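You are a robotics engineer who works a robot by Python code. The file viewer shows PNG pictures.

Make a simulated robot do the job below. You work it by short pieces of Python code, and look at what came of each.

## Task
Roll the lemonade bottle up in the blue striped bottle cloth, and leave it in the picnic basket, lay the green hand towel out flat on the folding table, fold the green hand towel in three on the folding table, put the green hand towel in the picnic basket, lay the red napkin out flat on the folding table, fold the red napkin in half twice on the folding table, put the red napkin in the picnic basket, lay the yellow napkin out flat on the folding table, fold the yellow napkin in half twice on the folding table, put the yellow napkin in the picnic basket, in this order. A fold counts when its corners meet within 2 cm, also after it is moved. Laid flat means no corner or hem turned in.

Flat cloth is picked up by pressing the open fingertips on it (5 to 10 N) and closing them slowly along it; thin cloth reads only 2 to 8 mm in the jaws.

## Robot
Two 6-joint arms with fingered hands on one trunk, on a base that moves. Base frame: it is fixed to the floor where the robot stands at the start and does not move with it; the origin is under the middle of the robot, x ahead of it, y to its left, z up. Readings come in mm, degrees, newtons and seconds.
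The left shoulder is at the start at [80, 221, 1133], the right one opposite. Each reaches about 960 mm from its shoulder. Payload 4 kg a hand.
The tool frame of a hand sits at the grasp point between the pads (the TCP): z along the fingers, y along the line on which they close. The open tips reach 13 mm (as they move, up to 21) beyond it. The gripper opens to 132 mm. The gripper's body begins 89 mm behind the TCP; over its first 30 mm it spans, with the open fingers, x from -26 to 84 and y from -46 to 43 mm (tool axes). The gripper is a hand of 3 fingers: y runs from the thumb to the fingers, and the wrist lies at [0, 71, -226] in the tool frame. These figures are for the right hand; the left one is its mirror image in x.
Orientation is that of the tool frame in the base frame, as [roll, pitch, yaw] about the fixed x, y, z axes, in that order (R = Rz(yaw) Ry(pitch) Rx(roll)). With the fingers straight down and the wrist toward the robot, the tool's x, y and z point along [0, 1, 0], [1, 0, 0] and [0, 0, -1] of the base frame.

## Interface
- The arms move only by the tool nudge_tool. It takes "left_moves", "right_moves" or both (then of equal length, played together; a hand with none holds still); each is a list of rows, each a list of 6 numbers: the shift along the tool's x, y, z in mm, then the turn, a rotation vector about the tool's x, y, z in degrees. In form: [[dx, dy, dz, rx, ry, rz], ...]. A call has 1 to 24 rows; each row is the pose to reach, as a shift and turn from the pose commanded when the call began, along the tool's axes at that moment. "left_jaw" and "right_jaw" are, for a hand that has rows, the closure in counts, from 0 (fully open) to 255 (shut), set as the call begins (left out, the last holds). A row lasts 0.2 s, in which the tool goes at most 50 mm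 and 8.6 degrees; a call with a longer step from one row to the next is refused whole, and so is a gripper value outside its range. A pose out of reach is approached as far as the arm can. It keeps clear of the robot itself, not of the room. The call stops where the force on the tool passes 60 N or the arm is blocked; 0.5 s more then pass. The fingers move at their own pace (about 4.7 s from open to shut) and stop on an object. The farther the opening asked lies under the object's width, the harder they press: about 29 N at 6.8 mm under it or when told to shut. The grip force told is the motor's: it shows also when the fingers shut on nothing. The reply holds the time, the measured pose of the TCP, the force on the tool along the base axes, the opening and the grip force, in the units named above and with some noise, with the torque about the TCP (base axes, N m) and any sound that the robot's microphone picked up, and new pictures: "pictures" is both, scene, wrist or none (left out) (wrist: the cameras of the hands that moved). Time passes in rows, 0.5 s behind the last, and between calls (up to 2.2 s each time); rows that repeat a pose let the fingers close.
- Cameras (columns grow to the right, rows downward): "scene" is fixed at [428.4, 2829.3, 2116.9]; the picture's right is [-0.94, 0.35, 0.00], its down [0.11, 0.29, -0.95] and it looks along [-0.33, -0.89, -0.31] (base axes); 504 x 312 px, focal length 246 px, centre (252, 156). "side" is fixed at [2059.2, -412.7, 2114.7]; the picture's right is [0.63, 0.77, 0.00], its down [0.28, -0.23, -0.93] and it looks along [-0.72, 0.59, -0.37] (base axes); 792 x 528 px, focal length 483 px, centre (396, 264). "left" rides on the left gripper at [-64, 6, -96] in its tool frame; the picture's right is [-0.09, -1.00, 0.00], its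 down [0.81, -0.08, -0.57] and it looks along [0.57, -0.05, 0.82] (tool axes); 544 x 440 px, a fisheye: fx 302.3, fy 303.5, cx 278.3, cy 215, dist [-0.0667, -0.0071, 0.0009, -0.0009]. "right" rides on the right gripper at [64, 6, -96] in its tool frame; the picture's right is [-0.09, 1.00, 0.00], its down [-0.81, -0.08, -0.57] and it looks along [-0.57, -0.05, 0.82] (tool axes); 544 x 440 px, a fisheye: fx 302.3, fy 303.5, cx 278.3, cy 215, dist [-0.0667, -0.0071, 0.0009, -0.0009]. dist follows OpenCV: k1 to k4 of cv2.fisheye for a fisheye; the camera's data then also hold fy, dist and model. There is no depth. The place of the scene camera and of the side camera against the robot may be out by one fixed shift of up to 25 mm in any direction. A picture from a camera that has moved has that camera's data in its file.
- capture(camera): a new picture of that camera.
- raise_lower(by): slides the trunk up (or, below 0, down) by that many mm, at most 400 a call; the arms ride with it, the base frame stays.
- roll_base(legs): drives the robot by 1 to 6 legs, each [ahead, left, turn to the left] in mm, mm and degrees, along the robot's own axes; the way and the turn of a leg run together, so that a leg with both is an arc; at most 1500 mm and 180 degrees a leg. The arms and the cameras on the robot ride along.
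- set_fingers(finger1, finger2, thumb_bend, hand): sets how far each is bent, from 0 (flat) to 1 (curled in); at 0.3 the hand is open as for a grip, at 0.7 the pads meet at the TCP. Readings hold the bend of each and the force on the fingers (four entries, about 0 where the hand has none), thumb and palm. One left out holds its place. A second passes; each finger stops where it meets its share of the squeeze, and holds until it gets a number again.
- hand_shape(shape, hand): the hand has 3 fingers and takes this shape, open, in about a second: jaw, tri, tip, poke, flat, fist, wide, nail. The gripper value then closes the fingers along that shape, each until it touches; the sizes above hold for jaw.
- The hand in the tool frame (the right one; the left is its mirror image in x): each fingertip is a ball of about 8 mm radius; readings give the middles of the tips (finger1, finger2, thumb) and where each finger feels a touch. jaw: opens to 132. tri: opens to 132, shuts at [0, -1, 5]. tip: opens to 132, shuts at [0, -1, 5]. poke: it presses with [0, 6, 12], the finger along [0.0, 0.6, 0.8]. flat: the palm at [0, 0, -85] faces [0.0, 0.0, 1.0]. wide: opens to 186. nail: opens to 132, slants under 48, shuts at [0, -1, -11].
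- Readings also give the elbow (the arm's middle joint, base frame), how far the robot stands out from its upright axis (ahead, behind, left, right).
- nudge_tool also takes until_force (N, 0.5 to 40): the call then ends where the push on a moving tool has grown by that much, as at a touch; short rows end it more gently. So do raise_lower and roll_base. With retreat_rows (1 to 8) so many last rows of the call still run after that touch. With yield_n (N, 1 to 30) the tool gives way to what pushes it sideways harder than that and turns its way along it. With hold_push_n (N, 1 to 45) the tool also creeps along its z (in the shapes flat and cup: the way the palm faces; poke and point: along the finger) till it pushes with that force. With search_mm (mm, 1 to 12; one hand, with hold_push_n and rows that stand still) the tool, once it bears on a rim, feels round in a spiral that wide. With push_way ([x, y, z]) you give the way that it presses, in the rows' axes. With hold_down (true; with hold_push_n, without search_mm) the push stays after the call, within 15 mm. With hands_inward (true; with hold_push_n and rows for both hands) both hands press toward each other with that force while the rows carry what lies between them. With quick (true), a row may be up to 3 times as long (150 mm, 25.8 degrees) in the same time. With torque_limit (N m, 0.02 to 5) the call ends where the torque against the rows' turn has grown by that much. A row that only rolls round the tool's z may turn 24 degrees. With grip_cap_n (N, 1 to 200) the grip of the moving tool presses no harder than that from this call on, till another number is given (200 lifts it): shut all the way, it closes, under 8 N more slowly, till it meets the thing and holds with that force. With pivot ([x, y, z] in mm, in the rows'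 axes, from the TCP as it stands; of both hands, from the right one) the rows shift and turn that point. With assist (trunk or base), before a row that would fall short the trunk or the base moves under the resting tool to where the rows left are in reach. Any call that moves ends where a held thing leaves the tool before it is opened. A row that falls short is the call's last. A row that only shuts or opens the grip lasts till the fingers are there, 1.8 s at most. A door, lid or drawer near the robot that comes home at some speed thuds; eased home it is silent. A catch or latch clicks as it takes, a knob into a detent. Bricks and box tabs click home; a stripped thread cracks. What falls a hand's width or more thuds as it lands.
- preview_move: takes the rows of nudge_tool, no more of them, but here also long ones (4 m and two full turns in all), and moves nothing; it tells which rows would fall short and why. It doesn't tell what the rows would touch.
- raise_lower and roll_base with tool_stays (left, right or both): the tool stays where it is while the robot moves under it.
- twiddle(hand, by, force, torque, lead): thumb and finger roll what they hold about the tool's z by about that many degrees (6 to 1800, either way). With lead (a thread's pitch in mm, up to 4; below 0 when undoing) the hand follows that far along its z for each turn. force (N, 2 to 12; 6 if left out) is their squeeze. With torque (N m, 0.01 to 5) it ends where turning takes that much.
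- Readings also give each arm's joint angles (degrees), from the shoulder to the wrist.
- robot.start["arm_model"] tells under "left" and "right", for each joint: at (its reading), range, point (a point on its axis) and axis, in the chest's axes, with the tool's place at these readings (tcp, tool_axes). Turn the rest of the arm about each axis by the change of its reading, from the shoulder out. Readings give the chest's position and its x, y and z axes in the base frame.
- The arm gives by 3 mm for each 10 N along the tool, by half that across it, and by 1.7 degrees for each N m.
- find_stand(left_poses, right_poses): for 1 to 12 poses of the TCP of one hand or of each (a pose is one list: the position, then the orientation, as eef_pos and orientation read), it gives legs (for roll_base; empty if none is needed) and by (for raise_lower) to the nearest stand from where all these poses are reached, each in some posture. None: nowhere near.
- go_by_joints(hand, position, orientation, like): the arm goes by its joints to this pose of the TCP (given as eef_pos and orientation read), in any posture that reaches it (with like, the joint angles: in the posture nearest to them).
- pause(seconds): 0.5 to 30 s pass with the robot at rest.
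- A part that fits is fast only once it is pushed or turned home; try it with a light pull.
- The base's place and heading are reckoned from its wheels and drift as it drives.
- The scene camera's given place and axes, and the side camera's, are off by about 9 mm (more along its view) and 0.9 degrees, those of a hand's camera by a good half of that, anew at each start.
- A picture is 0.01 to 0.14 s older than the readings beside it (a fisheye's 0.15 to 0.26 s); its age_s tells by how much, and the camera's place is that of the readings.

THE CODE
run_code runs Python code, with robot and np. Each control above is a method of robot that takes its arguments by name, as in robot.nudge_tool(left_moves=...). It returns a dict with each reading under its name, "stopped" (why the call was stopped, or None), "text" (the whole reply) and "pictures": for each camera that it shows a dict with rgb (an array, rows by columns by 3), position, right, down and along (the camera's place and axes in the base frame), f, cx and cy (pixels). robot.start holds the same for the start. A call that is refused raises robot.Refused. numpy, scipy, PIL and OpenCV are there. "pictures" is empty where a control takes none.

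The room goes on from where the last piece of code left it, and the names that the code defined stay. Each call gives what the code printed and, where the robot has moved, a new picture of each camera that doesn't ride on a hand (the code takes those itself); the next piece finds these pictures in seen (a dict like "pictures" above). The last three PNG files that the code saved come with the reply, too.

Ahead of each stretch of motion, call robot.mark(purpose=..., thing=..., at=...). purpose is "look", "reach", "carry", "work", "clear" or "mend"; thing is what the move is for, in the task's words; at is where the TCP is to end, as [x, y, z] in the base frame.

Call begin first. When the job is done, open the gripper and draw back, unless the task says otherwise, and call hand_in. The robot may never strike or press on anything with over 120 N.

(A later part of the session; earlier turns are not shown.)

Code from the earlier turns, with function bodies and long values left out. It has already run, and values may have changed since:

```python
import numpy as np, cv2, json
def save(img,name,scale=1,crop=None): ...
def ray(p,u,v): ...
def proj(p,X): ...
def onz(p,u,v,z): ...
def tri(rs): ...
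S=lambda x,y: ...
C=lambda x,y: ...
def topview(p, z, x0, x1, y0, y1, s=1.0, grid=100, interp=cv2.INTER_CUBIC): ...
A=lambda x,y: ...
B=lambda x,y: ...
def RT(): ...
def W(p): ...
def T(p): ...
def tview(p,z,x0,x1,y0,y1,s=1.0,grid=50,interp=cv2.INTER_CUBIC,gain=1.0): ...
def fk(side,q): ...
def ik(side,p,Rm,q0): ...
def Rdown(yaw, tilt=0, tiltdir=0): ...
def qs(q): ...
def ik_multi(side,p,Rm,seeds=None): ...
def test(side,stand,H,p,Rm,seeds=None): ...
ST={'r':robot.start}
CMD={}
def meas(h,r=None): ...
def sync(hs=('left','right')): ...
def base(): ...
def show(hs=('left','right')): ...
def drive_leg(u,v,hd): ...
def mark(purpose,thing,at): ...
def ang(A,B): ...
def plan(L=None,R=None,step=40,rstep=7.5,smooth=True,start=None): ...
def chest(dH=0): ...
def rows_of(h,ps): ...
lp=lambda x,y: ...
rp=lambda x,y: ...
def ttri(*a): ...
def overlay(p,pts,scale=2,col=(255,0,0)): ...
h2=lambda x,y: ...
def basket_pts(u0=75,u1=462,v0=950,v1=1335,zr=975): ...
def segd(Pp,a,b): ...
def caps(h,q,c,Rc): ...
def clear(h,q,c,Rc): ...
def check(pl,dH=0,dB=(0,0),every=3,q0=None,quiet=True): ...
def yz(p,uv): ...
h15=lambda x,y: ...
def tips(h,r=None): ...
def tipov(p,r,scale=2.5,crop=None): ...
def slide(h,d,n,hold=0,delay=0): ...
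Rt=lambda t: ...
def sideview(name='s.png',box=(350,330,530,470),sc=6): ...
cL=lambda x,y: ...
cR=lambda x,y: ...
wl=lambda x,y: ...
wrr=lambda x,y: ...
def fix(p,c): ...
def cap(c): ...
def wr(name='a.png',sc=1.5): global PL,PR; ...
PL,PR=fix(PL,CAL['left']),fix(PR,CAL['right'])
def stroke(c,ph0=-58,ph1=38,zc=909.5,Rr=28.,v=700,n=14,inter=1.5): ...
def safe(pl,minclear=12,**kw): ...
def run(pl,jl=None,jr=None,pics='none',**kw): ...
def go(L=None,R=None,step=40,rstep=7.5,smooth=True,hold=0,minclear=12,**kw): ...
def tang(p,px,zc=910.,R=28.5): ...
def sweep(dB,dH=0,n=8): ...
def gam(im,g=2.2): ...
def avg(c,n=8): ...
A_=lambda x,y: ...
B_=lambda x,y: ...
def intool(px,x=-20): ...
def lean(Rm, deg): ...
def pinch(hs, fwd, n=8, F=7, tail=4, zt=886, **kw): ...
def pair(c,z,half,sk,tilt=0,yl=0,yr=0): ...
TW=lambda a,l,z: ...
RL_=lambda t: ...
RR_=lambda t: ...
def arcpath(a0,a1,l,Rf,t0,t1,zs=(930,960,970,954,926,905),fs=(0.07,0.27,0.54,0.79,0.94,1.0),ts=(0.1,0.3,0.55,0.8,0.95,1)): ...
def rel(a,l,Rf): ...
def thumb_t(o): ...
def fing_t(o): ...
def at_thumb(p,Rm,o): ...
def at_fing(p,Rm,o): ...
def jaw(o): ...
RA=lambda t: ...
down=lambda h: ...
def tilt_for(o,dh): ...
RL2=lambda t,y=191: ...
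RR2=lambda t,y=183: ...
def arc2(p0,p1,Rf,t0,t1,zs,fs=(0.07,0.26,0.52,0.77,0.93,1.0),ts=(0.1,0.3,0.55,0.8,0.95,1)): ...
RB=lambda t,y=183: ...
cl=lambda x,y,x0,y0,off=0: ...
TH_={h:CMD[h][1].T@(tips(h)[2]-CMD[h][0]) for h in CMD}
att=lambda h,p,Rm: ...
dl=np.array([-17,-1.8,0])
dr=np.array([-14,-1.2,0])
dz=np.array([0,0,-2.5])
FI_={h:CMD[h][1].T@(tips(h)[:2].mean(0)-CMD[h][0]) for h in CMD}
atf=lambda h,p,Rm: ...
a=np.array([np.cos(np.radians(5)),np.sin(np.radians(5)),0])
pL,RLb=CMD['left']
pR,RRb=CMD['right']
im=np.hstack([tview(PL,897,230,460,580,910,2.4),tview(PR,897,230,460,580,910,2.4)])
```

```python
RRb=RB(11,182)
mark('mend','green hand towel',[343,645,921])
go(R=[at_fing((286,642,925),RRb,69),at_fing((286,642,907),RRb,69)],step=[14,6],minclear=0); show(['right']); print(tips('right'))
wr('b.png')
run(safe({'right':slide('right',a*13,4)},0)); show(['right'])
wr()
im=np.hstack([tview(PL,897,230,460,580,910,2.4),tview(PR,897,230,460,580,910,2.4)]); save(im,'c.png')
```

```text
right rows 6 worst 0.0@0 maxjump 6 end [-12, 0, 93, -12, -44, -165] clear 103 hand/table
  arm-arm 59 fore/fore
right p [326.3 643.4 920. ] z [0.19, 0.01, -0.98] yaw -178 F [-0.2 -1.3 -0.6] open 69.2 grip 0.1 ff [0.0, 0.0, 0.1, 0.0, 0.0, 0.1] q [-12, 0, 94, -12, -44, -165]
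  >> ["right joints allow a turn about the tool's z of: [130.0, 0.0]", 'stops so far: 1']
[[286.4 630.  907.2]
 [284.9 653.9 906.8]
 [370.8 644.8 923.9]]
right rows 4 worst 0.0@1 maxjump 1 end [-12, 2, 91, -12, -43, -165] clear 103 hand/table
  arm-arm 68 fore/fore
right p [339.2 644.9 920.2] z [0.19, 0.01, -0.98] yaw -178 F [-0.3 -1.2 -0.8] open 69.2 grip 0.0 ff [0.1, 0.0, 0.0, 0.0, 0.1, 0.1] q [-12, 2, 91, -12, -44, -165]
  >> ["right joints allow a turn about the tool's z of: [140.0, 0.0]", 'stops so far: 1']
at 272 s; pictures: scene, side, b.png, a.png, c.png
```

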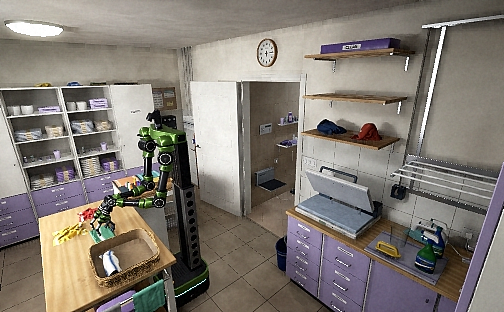

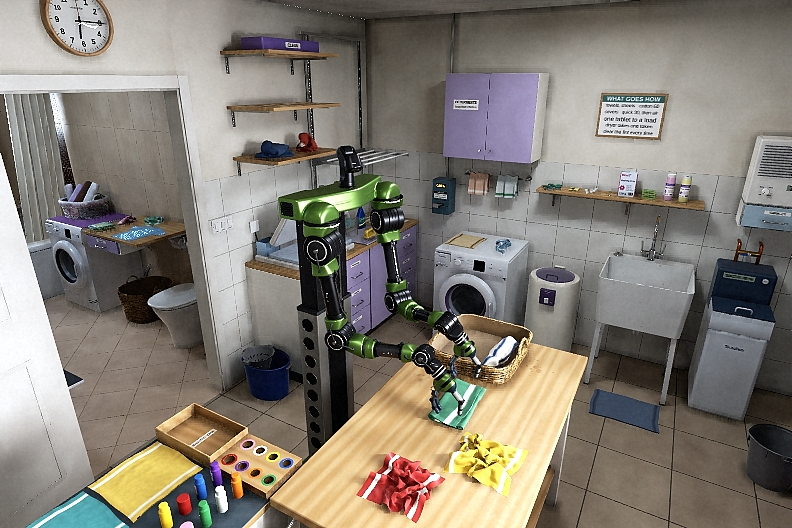

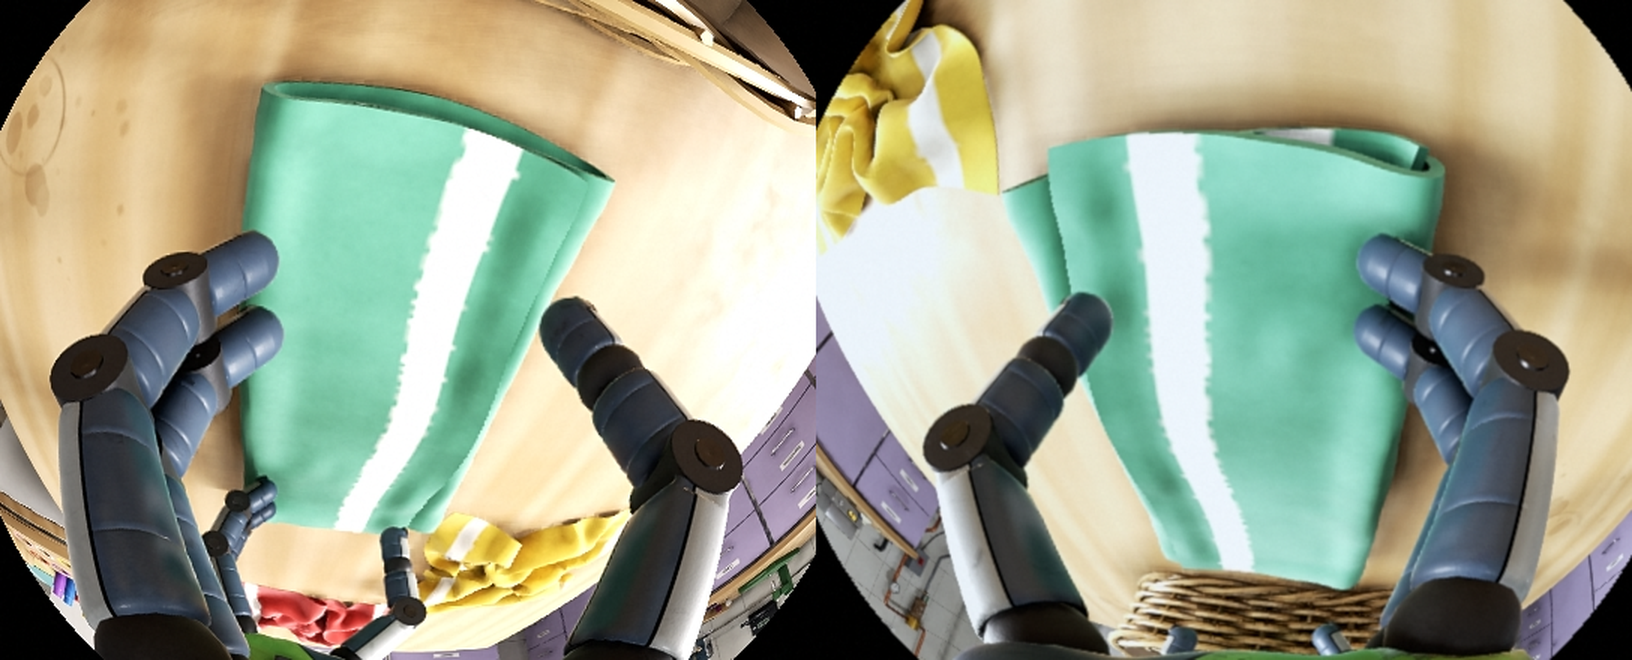

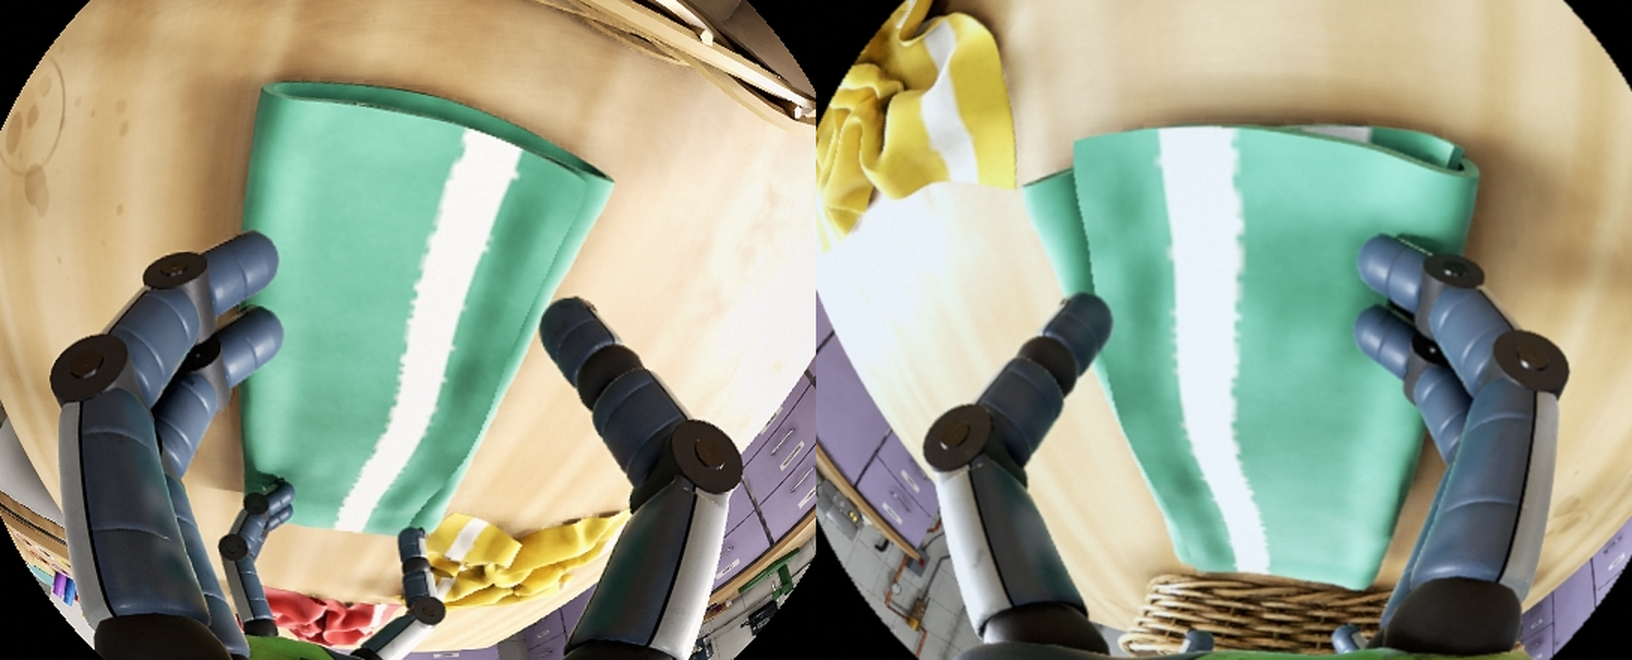

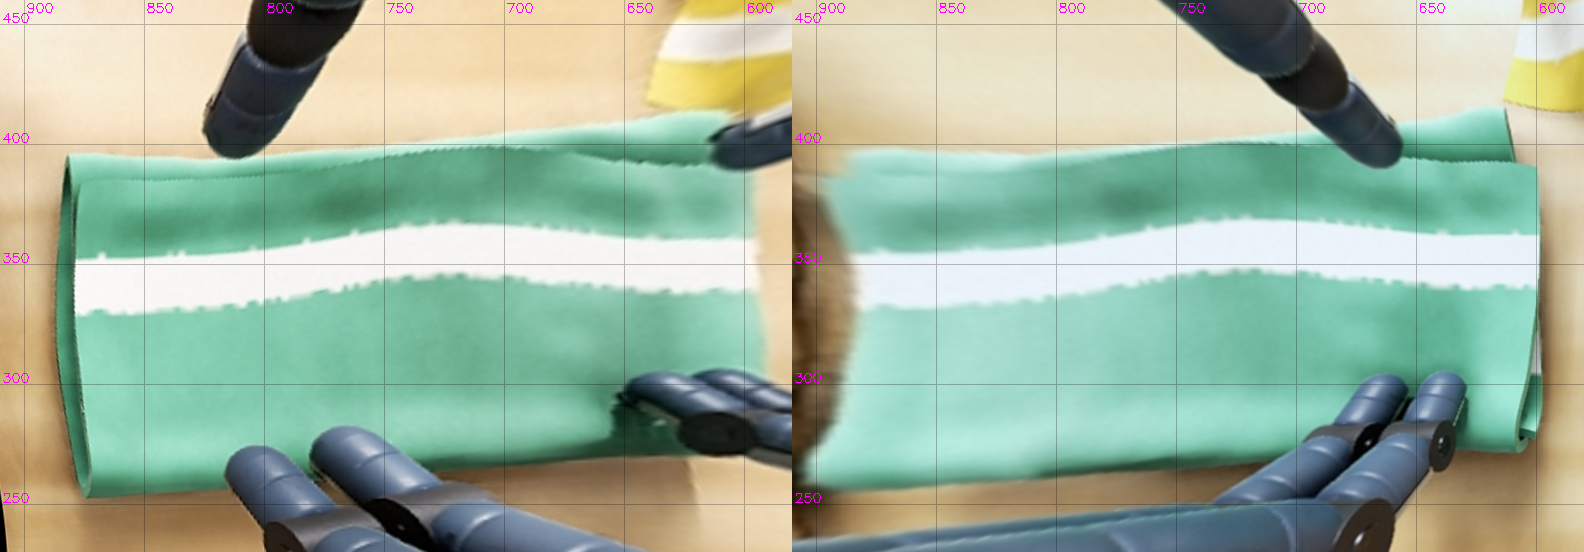

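```python
mark('mend','green hand towel',[337,645,916])
go(R=[at_fing((297,643,914),RRb,69),at_fing((283,642,914),RRb,69),at_fing((282,642,902.5),RRb,69)],step=[7,14,5],minclear=0); show(['right']); print(tips('right'))
wr('b.png')
run(safe({'right':slide('right',a*13,4)},0)); show(['right'])
wr()
im=np.hstack([tview(PL,897,230,460,580,910,2.4),tview(PR,897,230,460,580,910,2.4)]); save(im,'c.png')
```

```text
right rows 5 worst 0.0@0 maxjump 2 end [-12, 0, 93, -12, -43, -164] clear 98 hand/table
  arm-arm 67 fore/fore
right p [322.3 643.9 916. ] z [0.19, 0.01, -0.98] yaw -178 F [-0.  -0.6 -0.2] open 69.2 grip 0.1 ff [0.0, 0.0, 0.1, 0.0, 0.0, 0.0] q [-12, 0, 94, -12, -43, -164]
  >> ["right joints allow a turn about the tool's z of: [130.0, 0.0]", 'stops so far: 1']
[[282.4 630.4 903.2]
 [280.9 654.3 902.8]
 [366.8 645.2 919.9]]
right rows 4 worst 0.0@3 maxjump 1 end [-12, 2, 91, -12, -43, -165] clear 99 hand/table
  arm-arm 70 fore/fore
right p [335.3 644.7 915.6] z [0.19, 0.01, -0.98] yaw -178 F [ 0.1 -1.1 -1. ] open 69.4 grip 0.0 ff [0.0, 0.0, 0.0, 0.0, 0.0, 0.0] q [-12, 2, 91, -12, -43, -164]
  >> ["right joints allow a turn about the tool's z of: [140.0, 0.0]", 'stops so far: 1']
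at 274 s; pictures: scene, side, b.png, a.png, c.png
```

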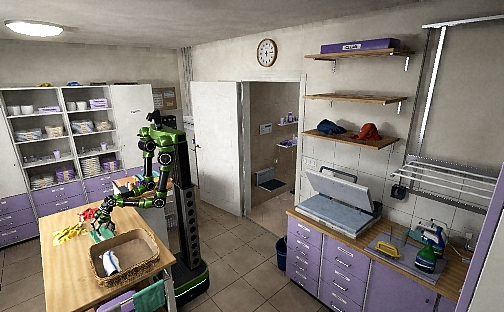

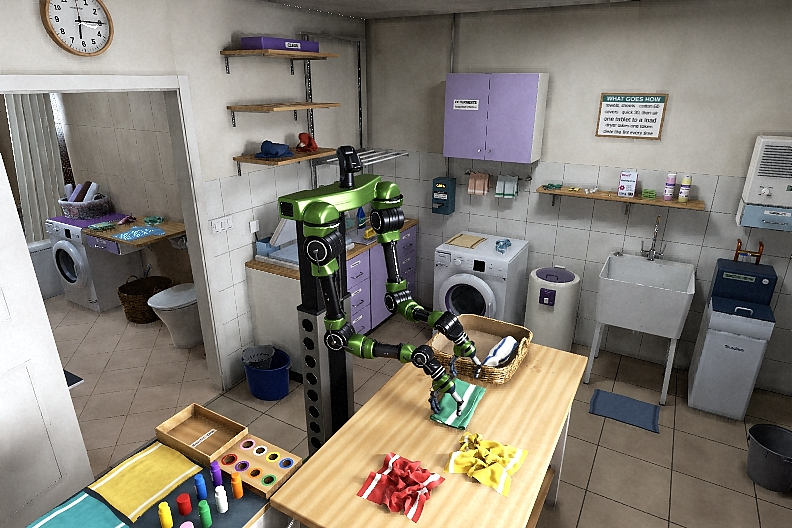

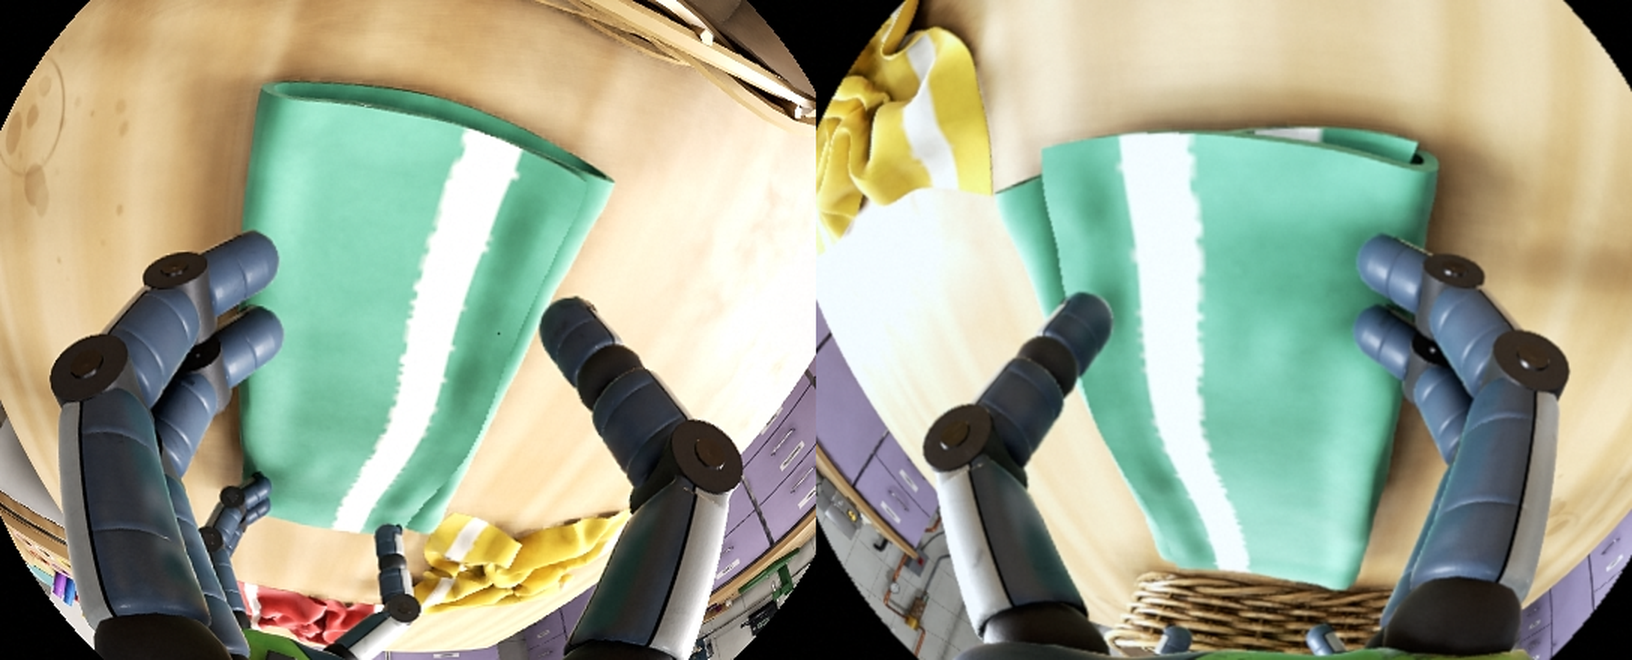

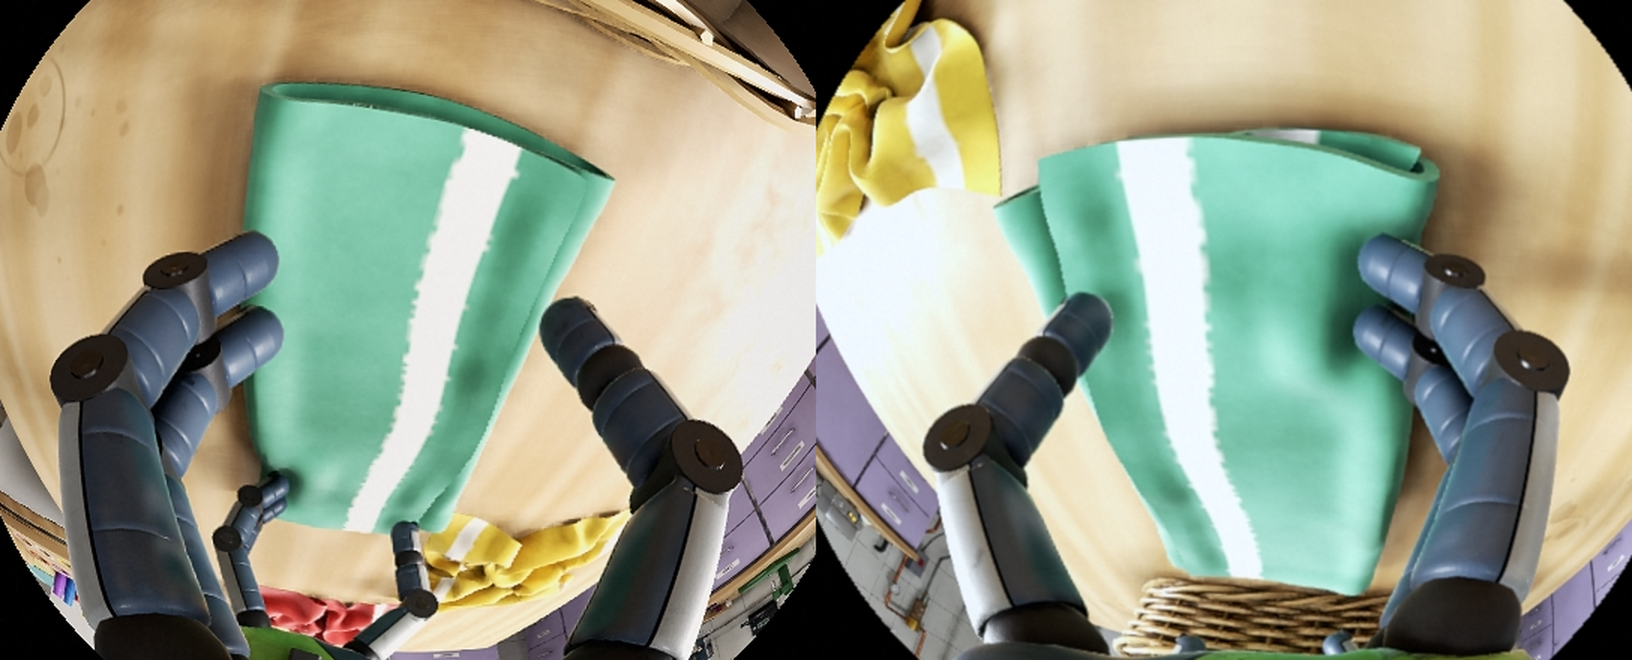

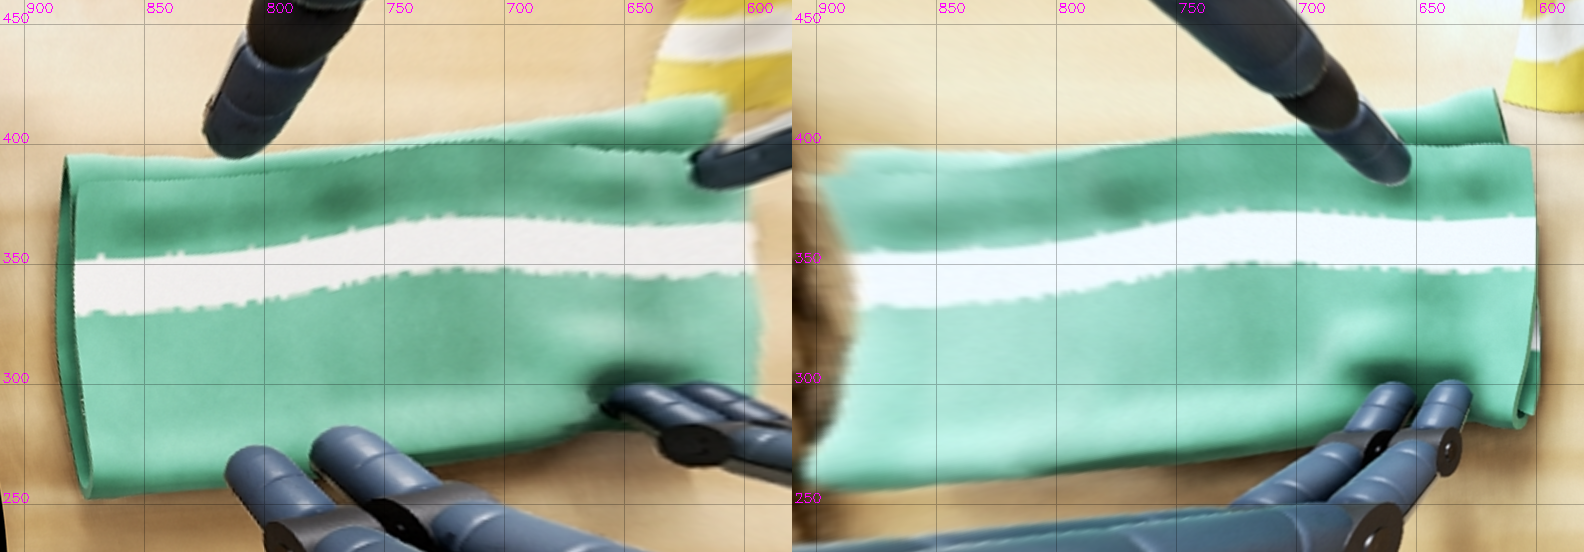

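```python
RRc=RB(-11,180)
mark('mend','green hand towel',[378,632,913])
go(R=[at_fing((295,643,917),RRb,69),at_thumb((396,633,920),RB(-3,181),69),at_thumb((399,631,911),RRc,69),at_thumb((399,631,902),RRc,69)],step=[7,10,10,5],rstep=5,minclear=0); show(['right']); print(tips('right'))
wr('b.png')
run(safe({'right':slide('right',a*12+[0,0,-0.5],4)},0)); show(['right'])
wr()
im=np.hstack([tview(PL,897,230,460,580,910,2.4),tview(PR,897,230,460,580,910,2.4)]); save(im,'c.png')
```

```text
right rows 9 worst 0.0@6 maxjump 5 end [-8, 18, 73, -5, -63, -170] clear 97 hand/table
  arm-arm 65 fore/fore
right p [357.7 631.4 913.6] z [-0.19, 0.0, -0.98] yaw -180 F [-0.1  0.4  0.7] open 69.5 grip 0.1 ff [0.0, 0.0, 0.0, 0.0, 0.0, 0.0] q [-8, 18, 74, -4, -63, -170]
  >> ["right joints allow a turn about the tool's z of: [110.0, 0.0]", 'stops so far: 1']
[[315.5 619.8 917. ]
 [314.7 643.  916.7]
 [400.4 631.5 900.6]]
right rows 4 worst 0.0@2 maxjump 1 end [-8, 20, 70, -5, -62, -170] clear 97 hand/table
  arm-arm 84 fore/fore
right p [369.6 632.3 913.2] z [-0.19, 0.0, -0.98] yaw -180 F [-0.5  0.1  0.3] open 69.5 grip 0.0 ff [0.0, 0.1, 0.0, 0.0, 0.0, 0.1] q [-8, 20, 71, -4, -62, -170]
  >> ["right joints allow a turn about the tool's z of: [100.0, 0.0]", 'stops so far: 1']
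at 278 s; pictures: scene, side, b.png, a.png, c.png
```

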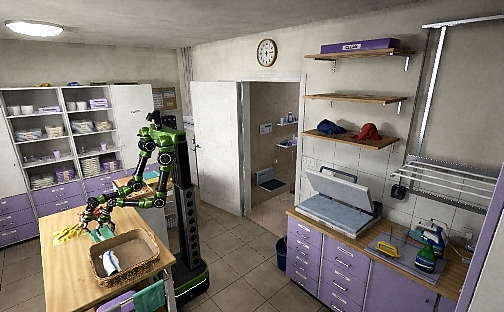

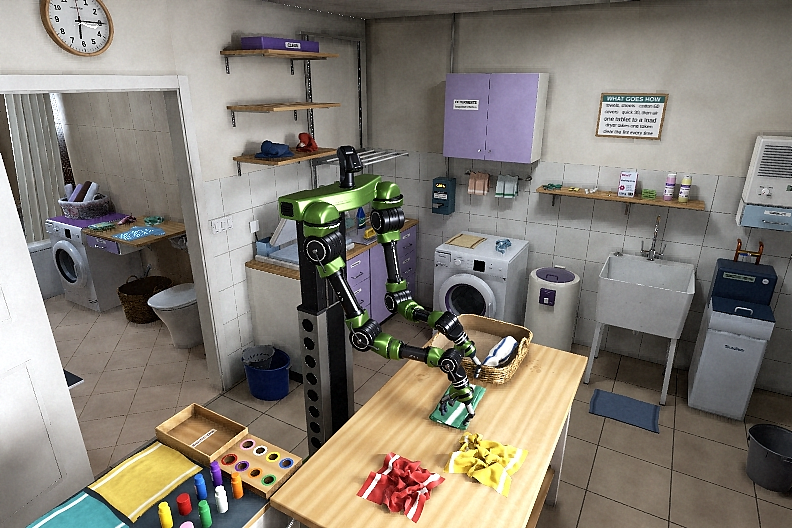

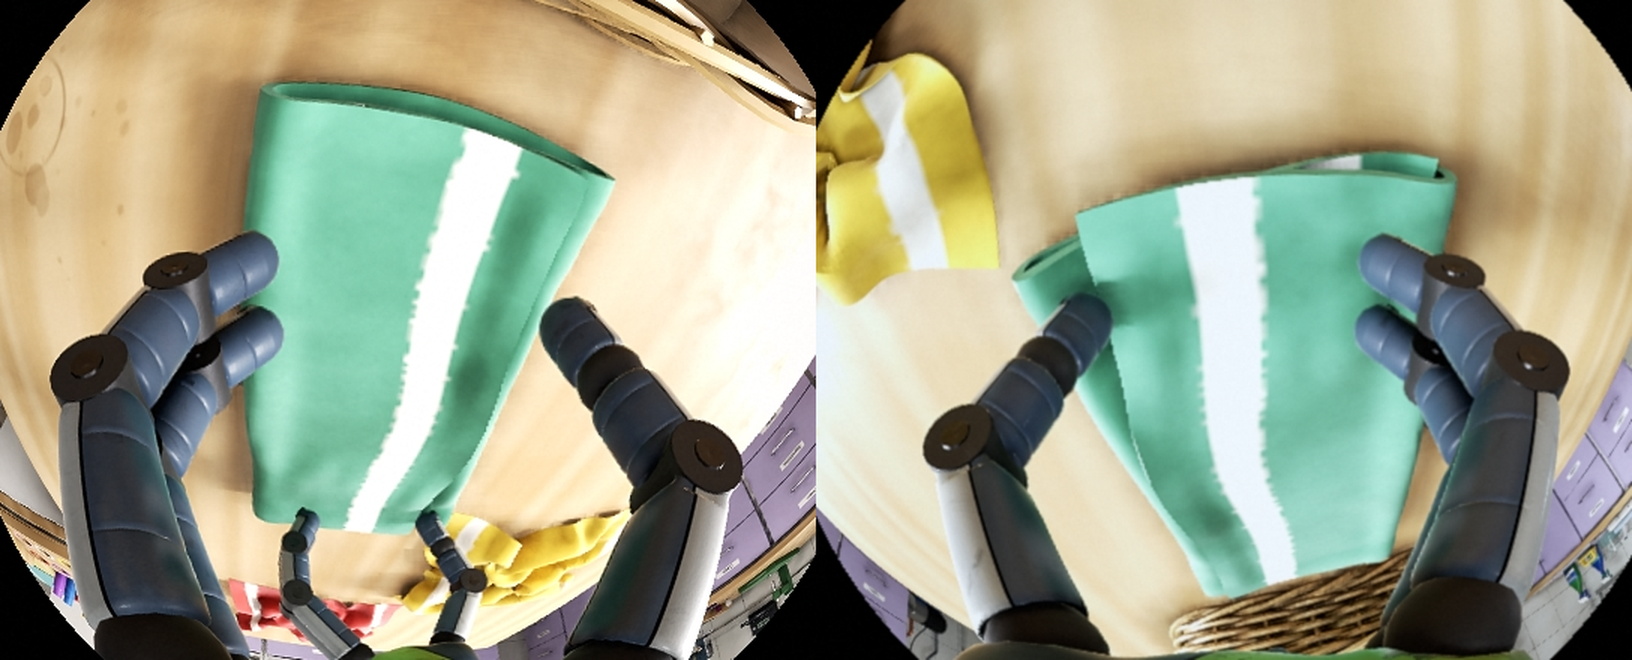

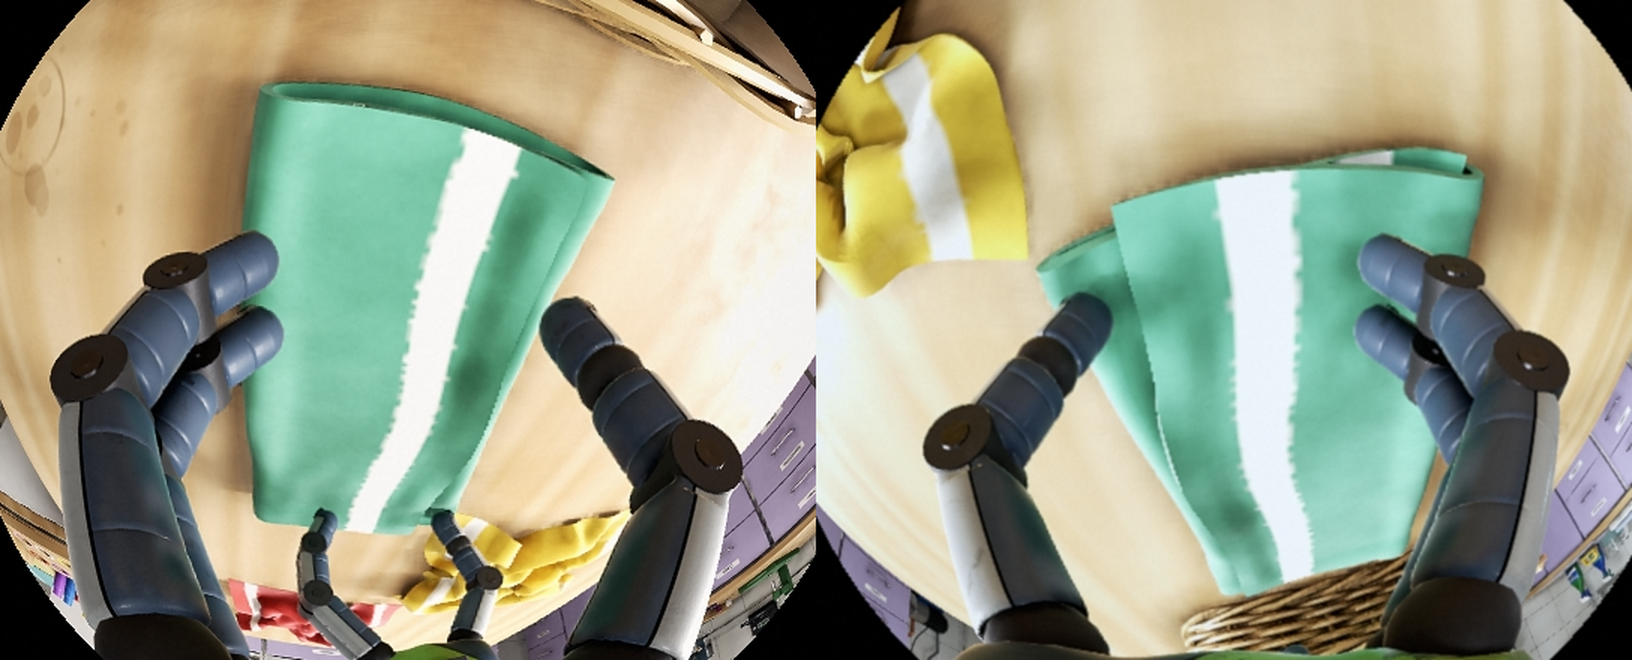

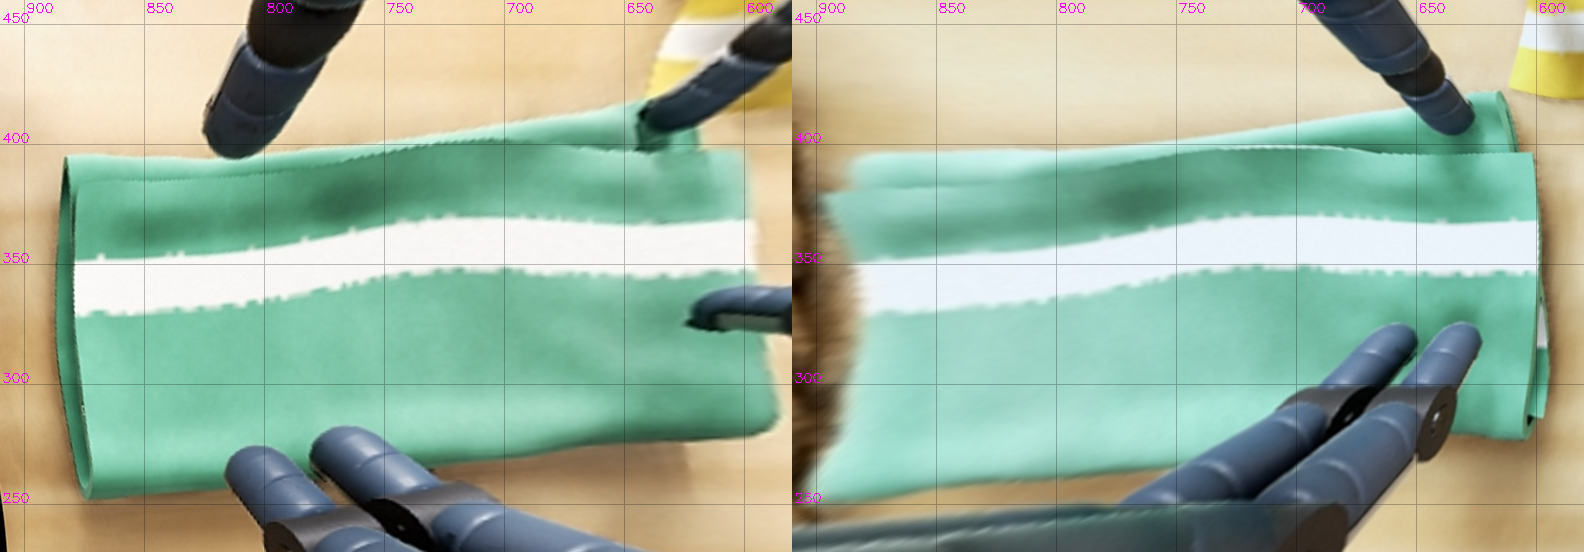

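```python
o=44; RRd=RB(tilt_for(o,0.3),180)
mark('mend','green hand towel',[382,632,903])
go(R=[at_thumb((412,632,911),RB(-8,180),69)],step=6,minclear=0)
go(R=[at_thumb((411,632,911),RRd,o)],step=4,rstep=2.5,jr=jaw(o),minclear=0)
go(R=[at_thumb((411,632,888),RRd,o)],step=3,until_force=3,minclear=-12); show(['right']); print(tips('right'))
wr()
```

```text
right rows 2 worst 0.0@0 maxjump 2 end [-8, 18, 74, -5, -61, -170] clear 101 hand/table
  arm-arm 83 fore/fore
right rows 3 worst 0.0@0 maxjump 3 end [-9, 16, 76, -7, -54, -169] clear 101 hand/table
  arm-arm 83 fore/fore
right rows 8 worst 0.0@7 maxjump 1 end [-9, 16, 72, -7, -50, -168] clear 78 hand/table
  arm-arm 83 fore/fore
STOPPED stopped in row 7 (right hand): the force on the tool changed by as much as was asked; the commanded pose now lies on the row's line, as far along as the tool got
right p [380.9 632.4 903.8] z [-0.03, -0.0, -1.0] yaw -180 F [ 0.3 -0.2  1.8] open 43.4 grip 0.2 ff [0.0, 0.0, 0.0, 0.1, 0.0, 0.0] q [-9, 16, 74, -7, -52, -169]
  >> ["right joints allow a turn about the tool's z of: [130.0, 0.0]", 'stops so far: 1', "stopped in row 7 (right hand): the force on the tool changed by as much as was asked; the commanded pose now lies on the row's line, as far along as the tool got"]
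[[350.3 620.2 900.2]
 [350.1 644.5 899.2]
 [411.8 632.6 899.1]]
at 282 s; pictures: scene, side, a.png
```

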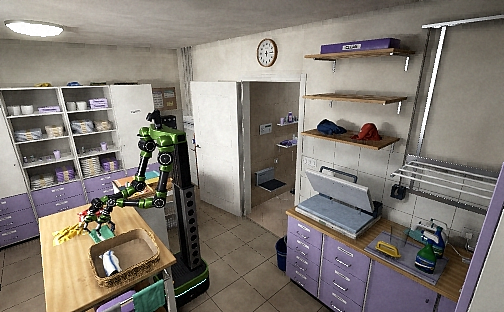

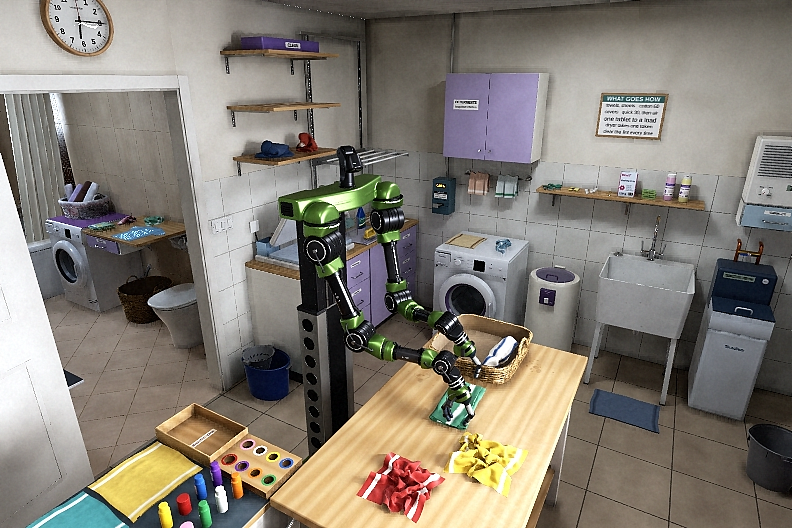

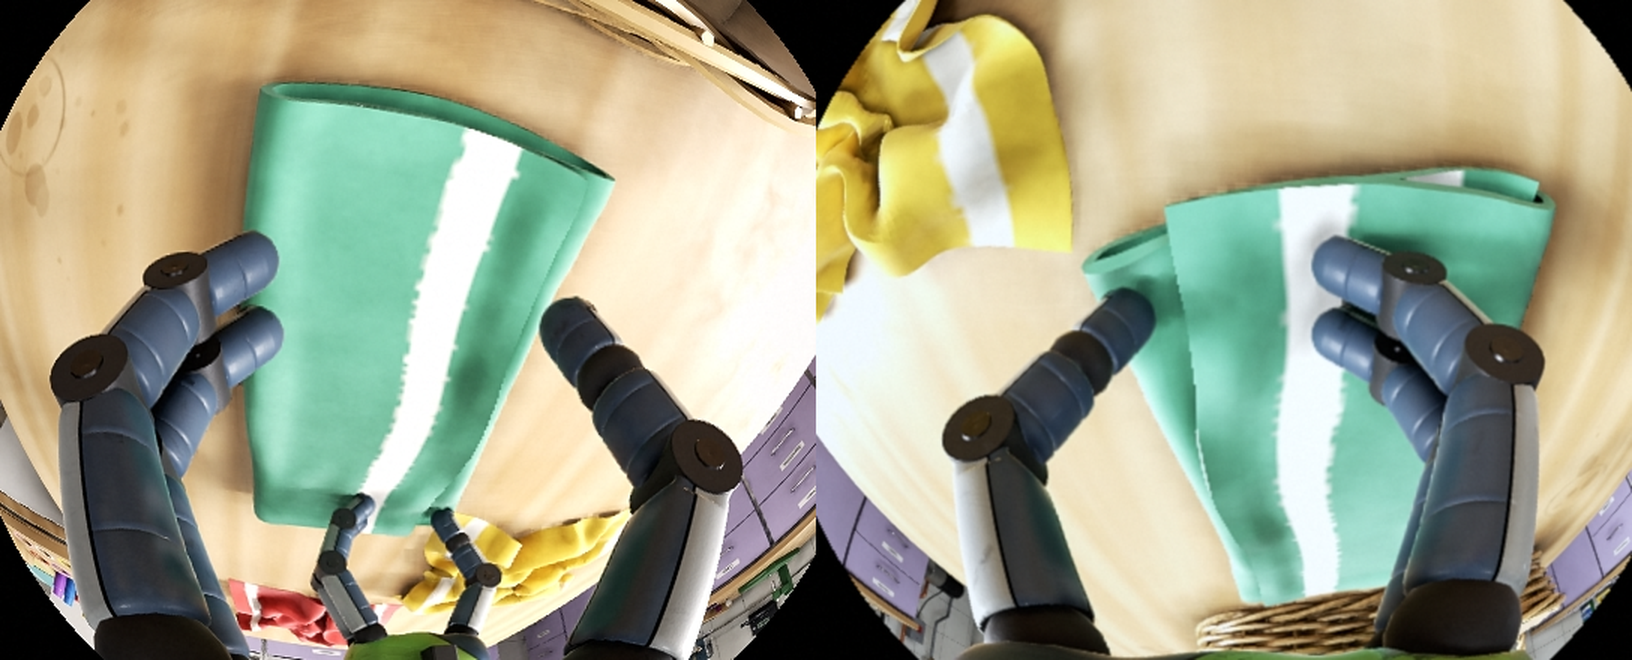

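```python
ST['r']=robot.set_fingers(thumb_bend=0.73,hand='right'); show(['right']); print(tips('right'))
wr()
```

```text
right p [380.4 632.4 903.8] z [-0.03, -0.0, -1.0] yaw -180 F [ 0.4 -0.3  1.2] open 22.7 grip 0.0 ff [0.0, 0.1, 0.0, 0.0, 0.1, 0.0] q [-9, 16, 74, -7, -52, -169]
  >> ['stops so far: 1']
[[349.9 620.2 900.2]
 [349.7 644.5 899.2]
 [386.7 632.  901.2]]
at 283 s; pictures: scene, side, a.png
```

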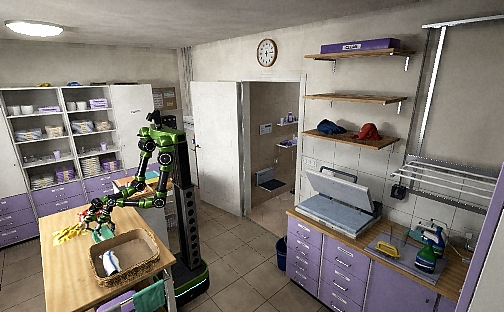

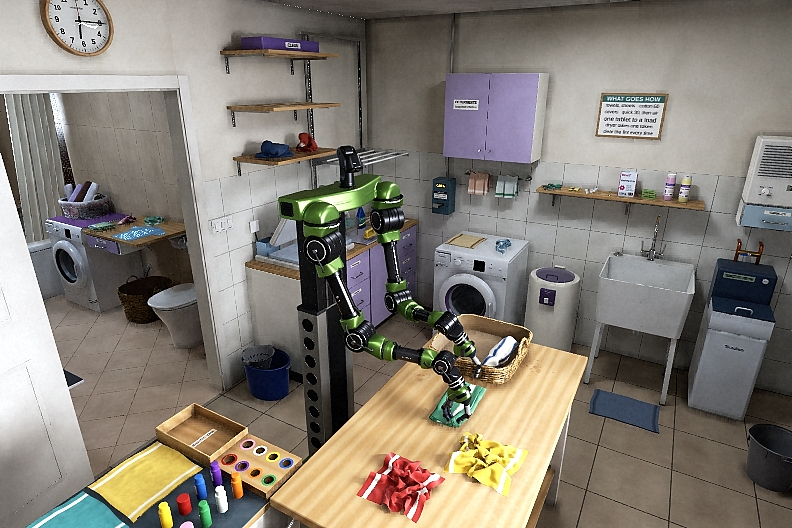

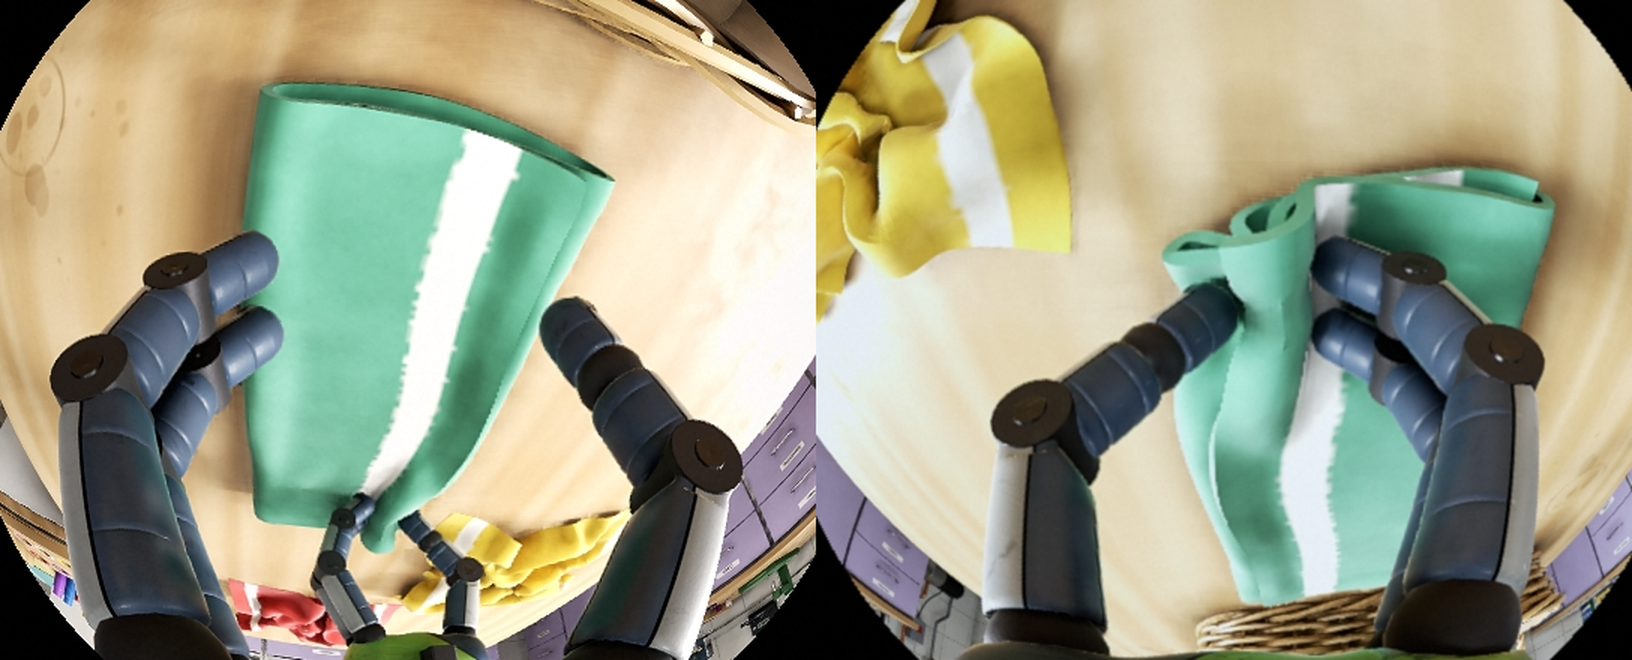

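```python
save(avg('right',12),'b.png',7,(215,95,375,270))
```

```text
at 283 s; pictures: b.png
```

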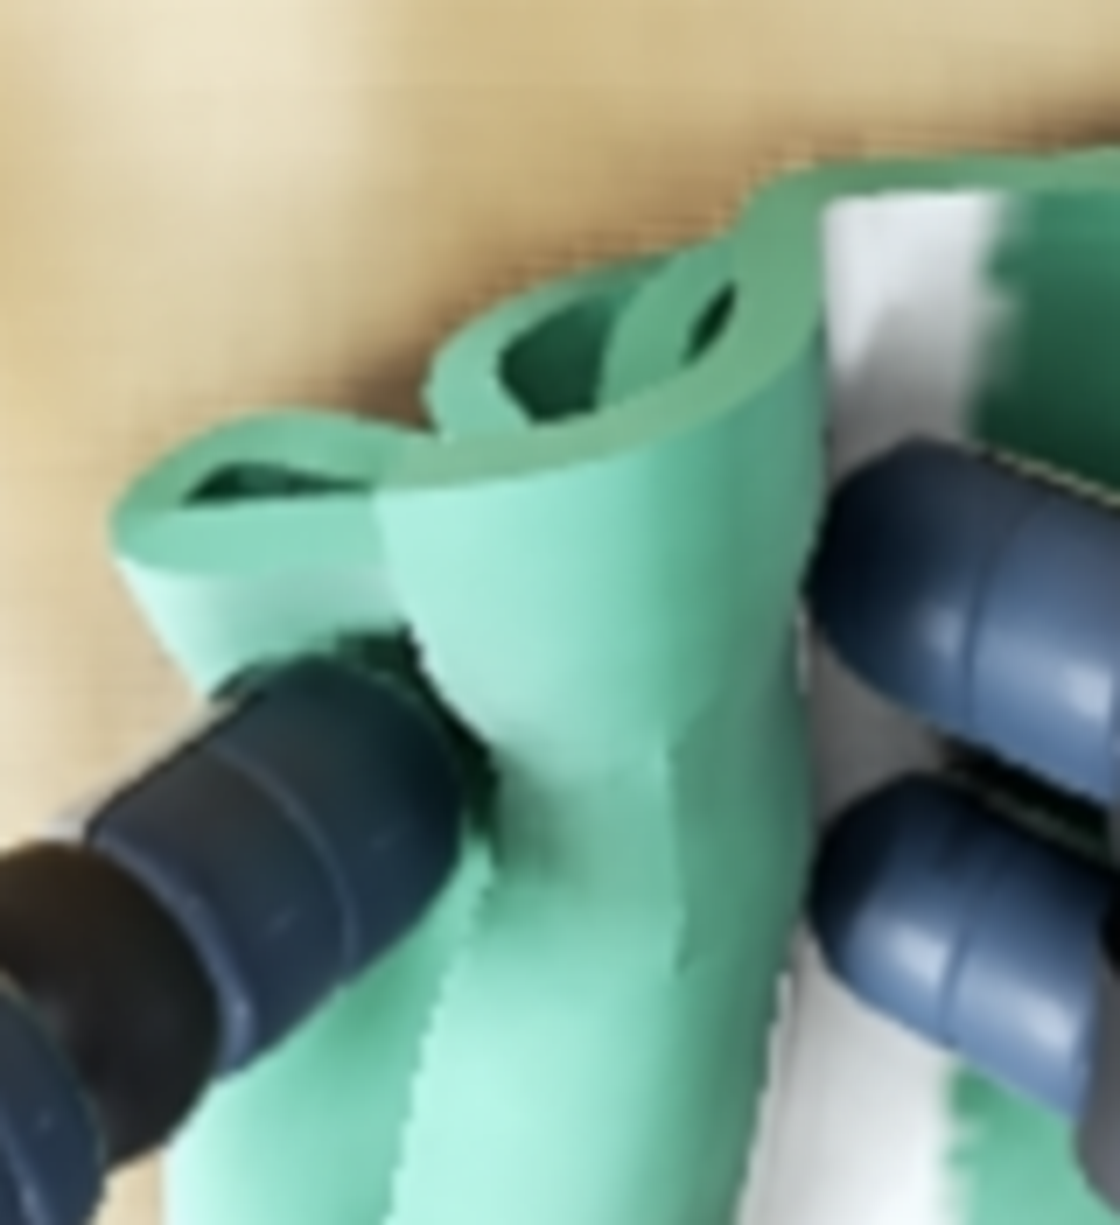

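```python
ST['r']=robot.set_fingers(thumb_bend=0.575,hand='right'); show(['right']); print(tips('right'))
sync()
TH_['right']=CMD['right'][1].T@(tips('right')[2]-CMD['right'][0]); tp=tips('right')[2].copy()
print(TH_['right'])
wr()
```

```text
right p [380.5 632.4 903.8] z [-0.03, -0.0, -1.0] yaw -180 F [ 0.2 -0.5  1.3] open 45.8 grip 0.1 ff [0.1, 0.1, 0.0, 0.0, 0.1, 0.1] q [-9, 16, 74, -7, -52, -169]
  >> ['stops so far: 1']
[[350.  620.1 900.2]
 [349.7 644.4 899.2]
 [411.1 632.  898.9]]
[  0.5 -30.7   4.1]
at 284 s; pictures: scene, side, a.png
```

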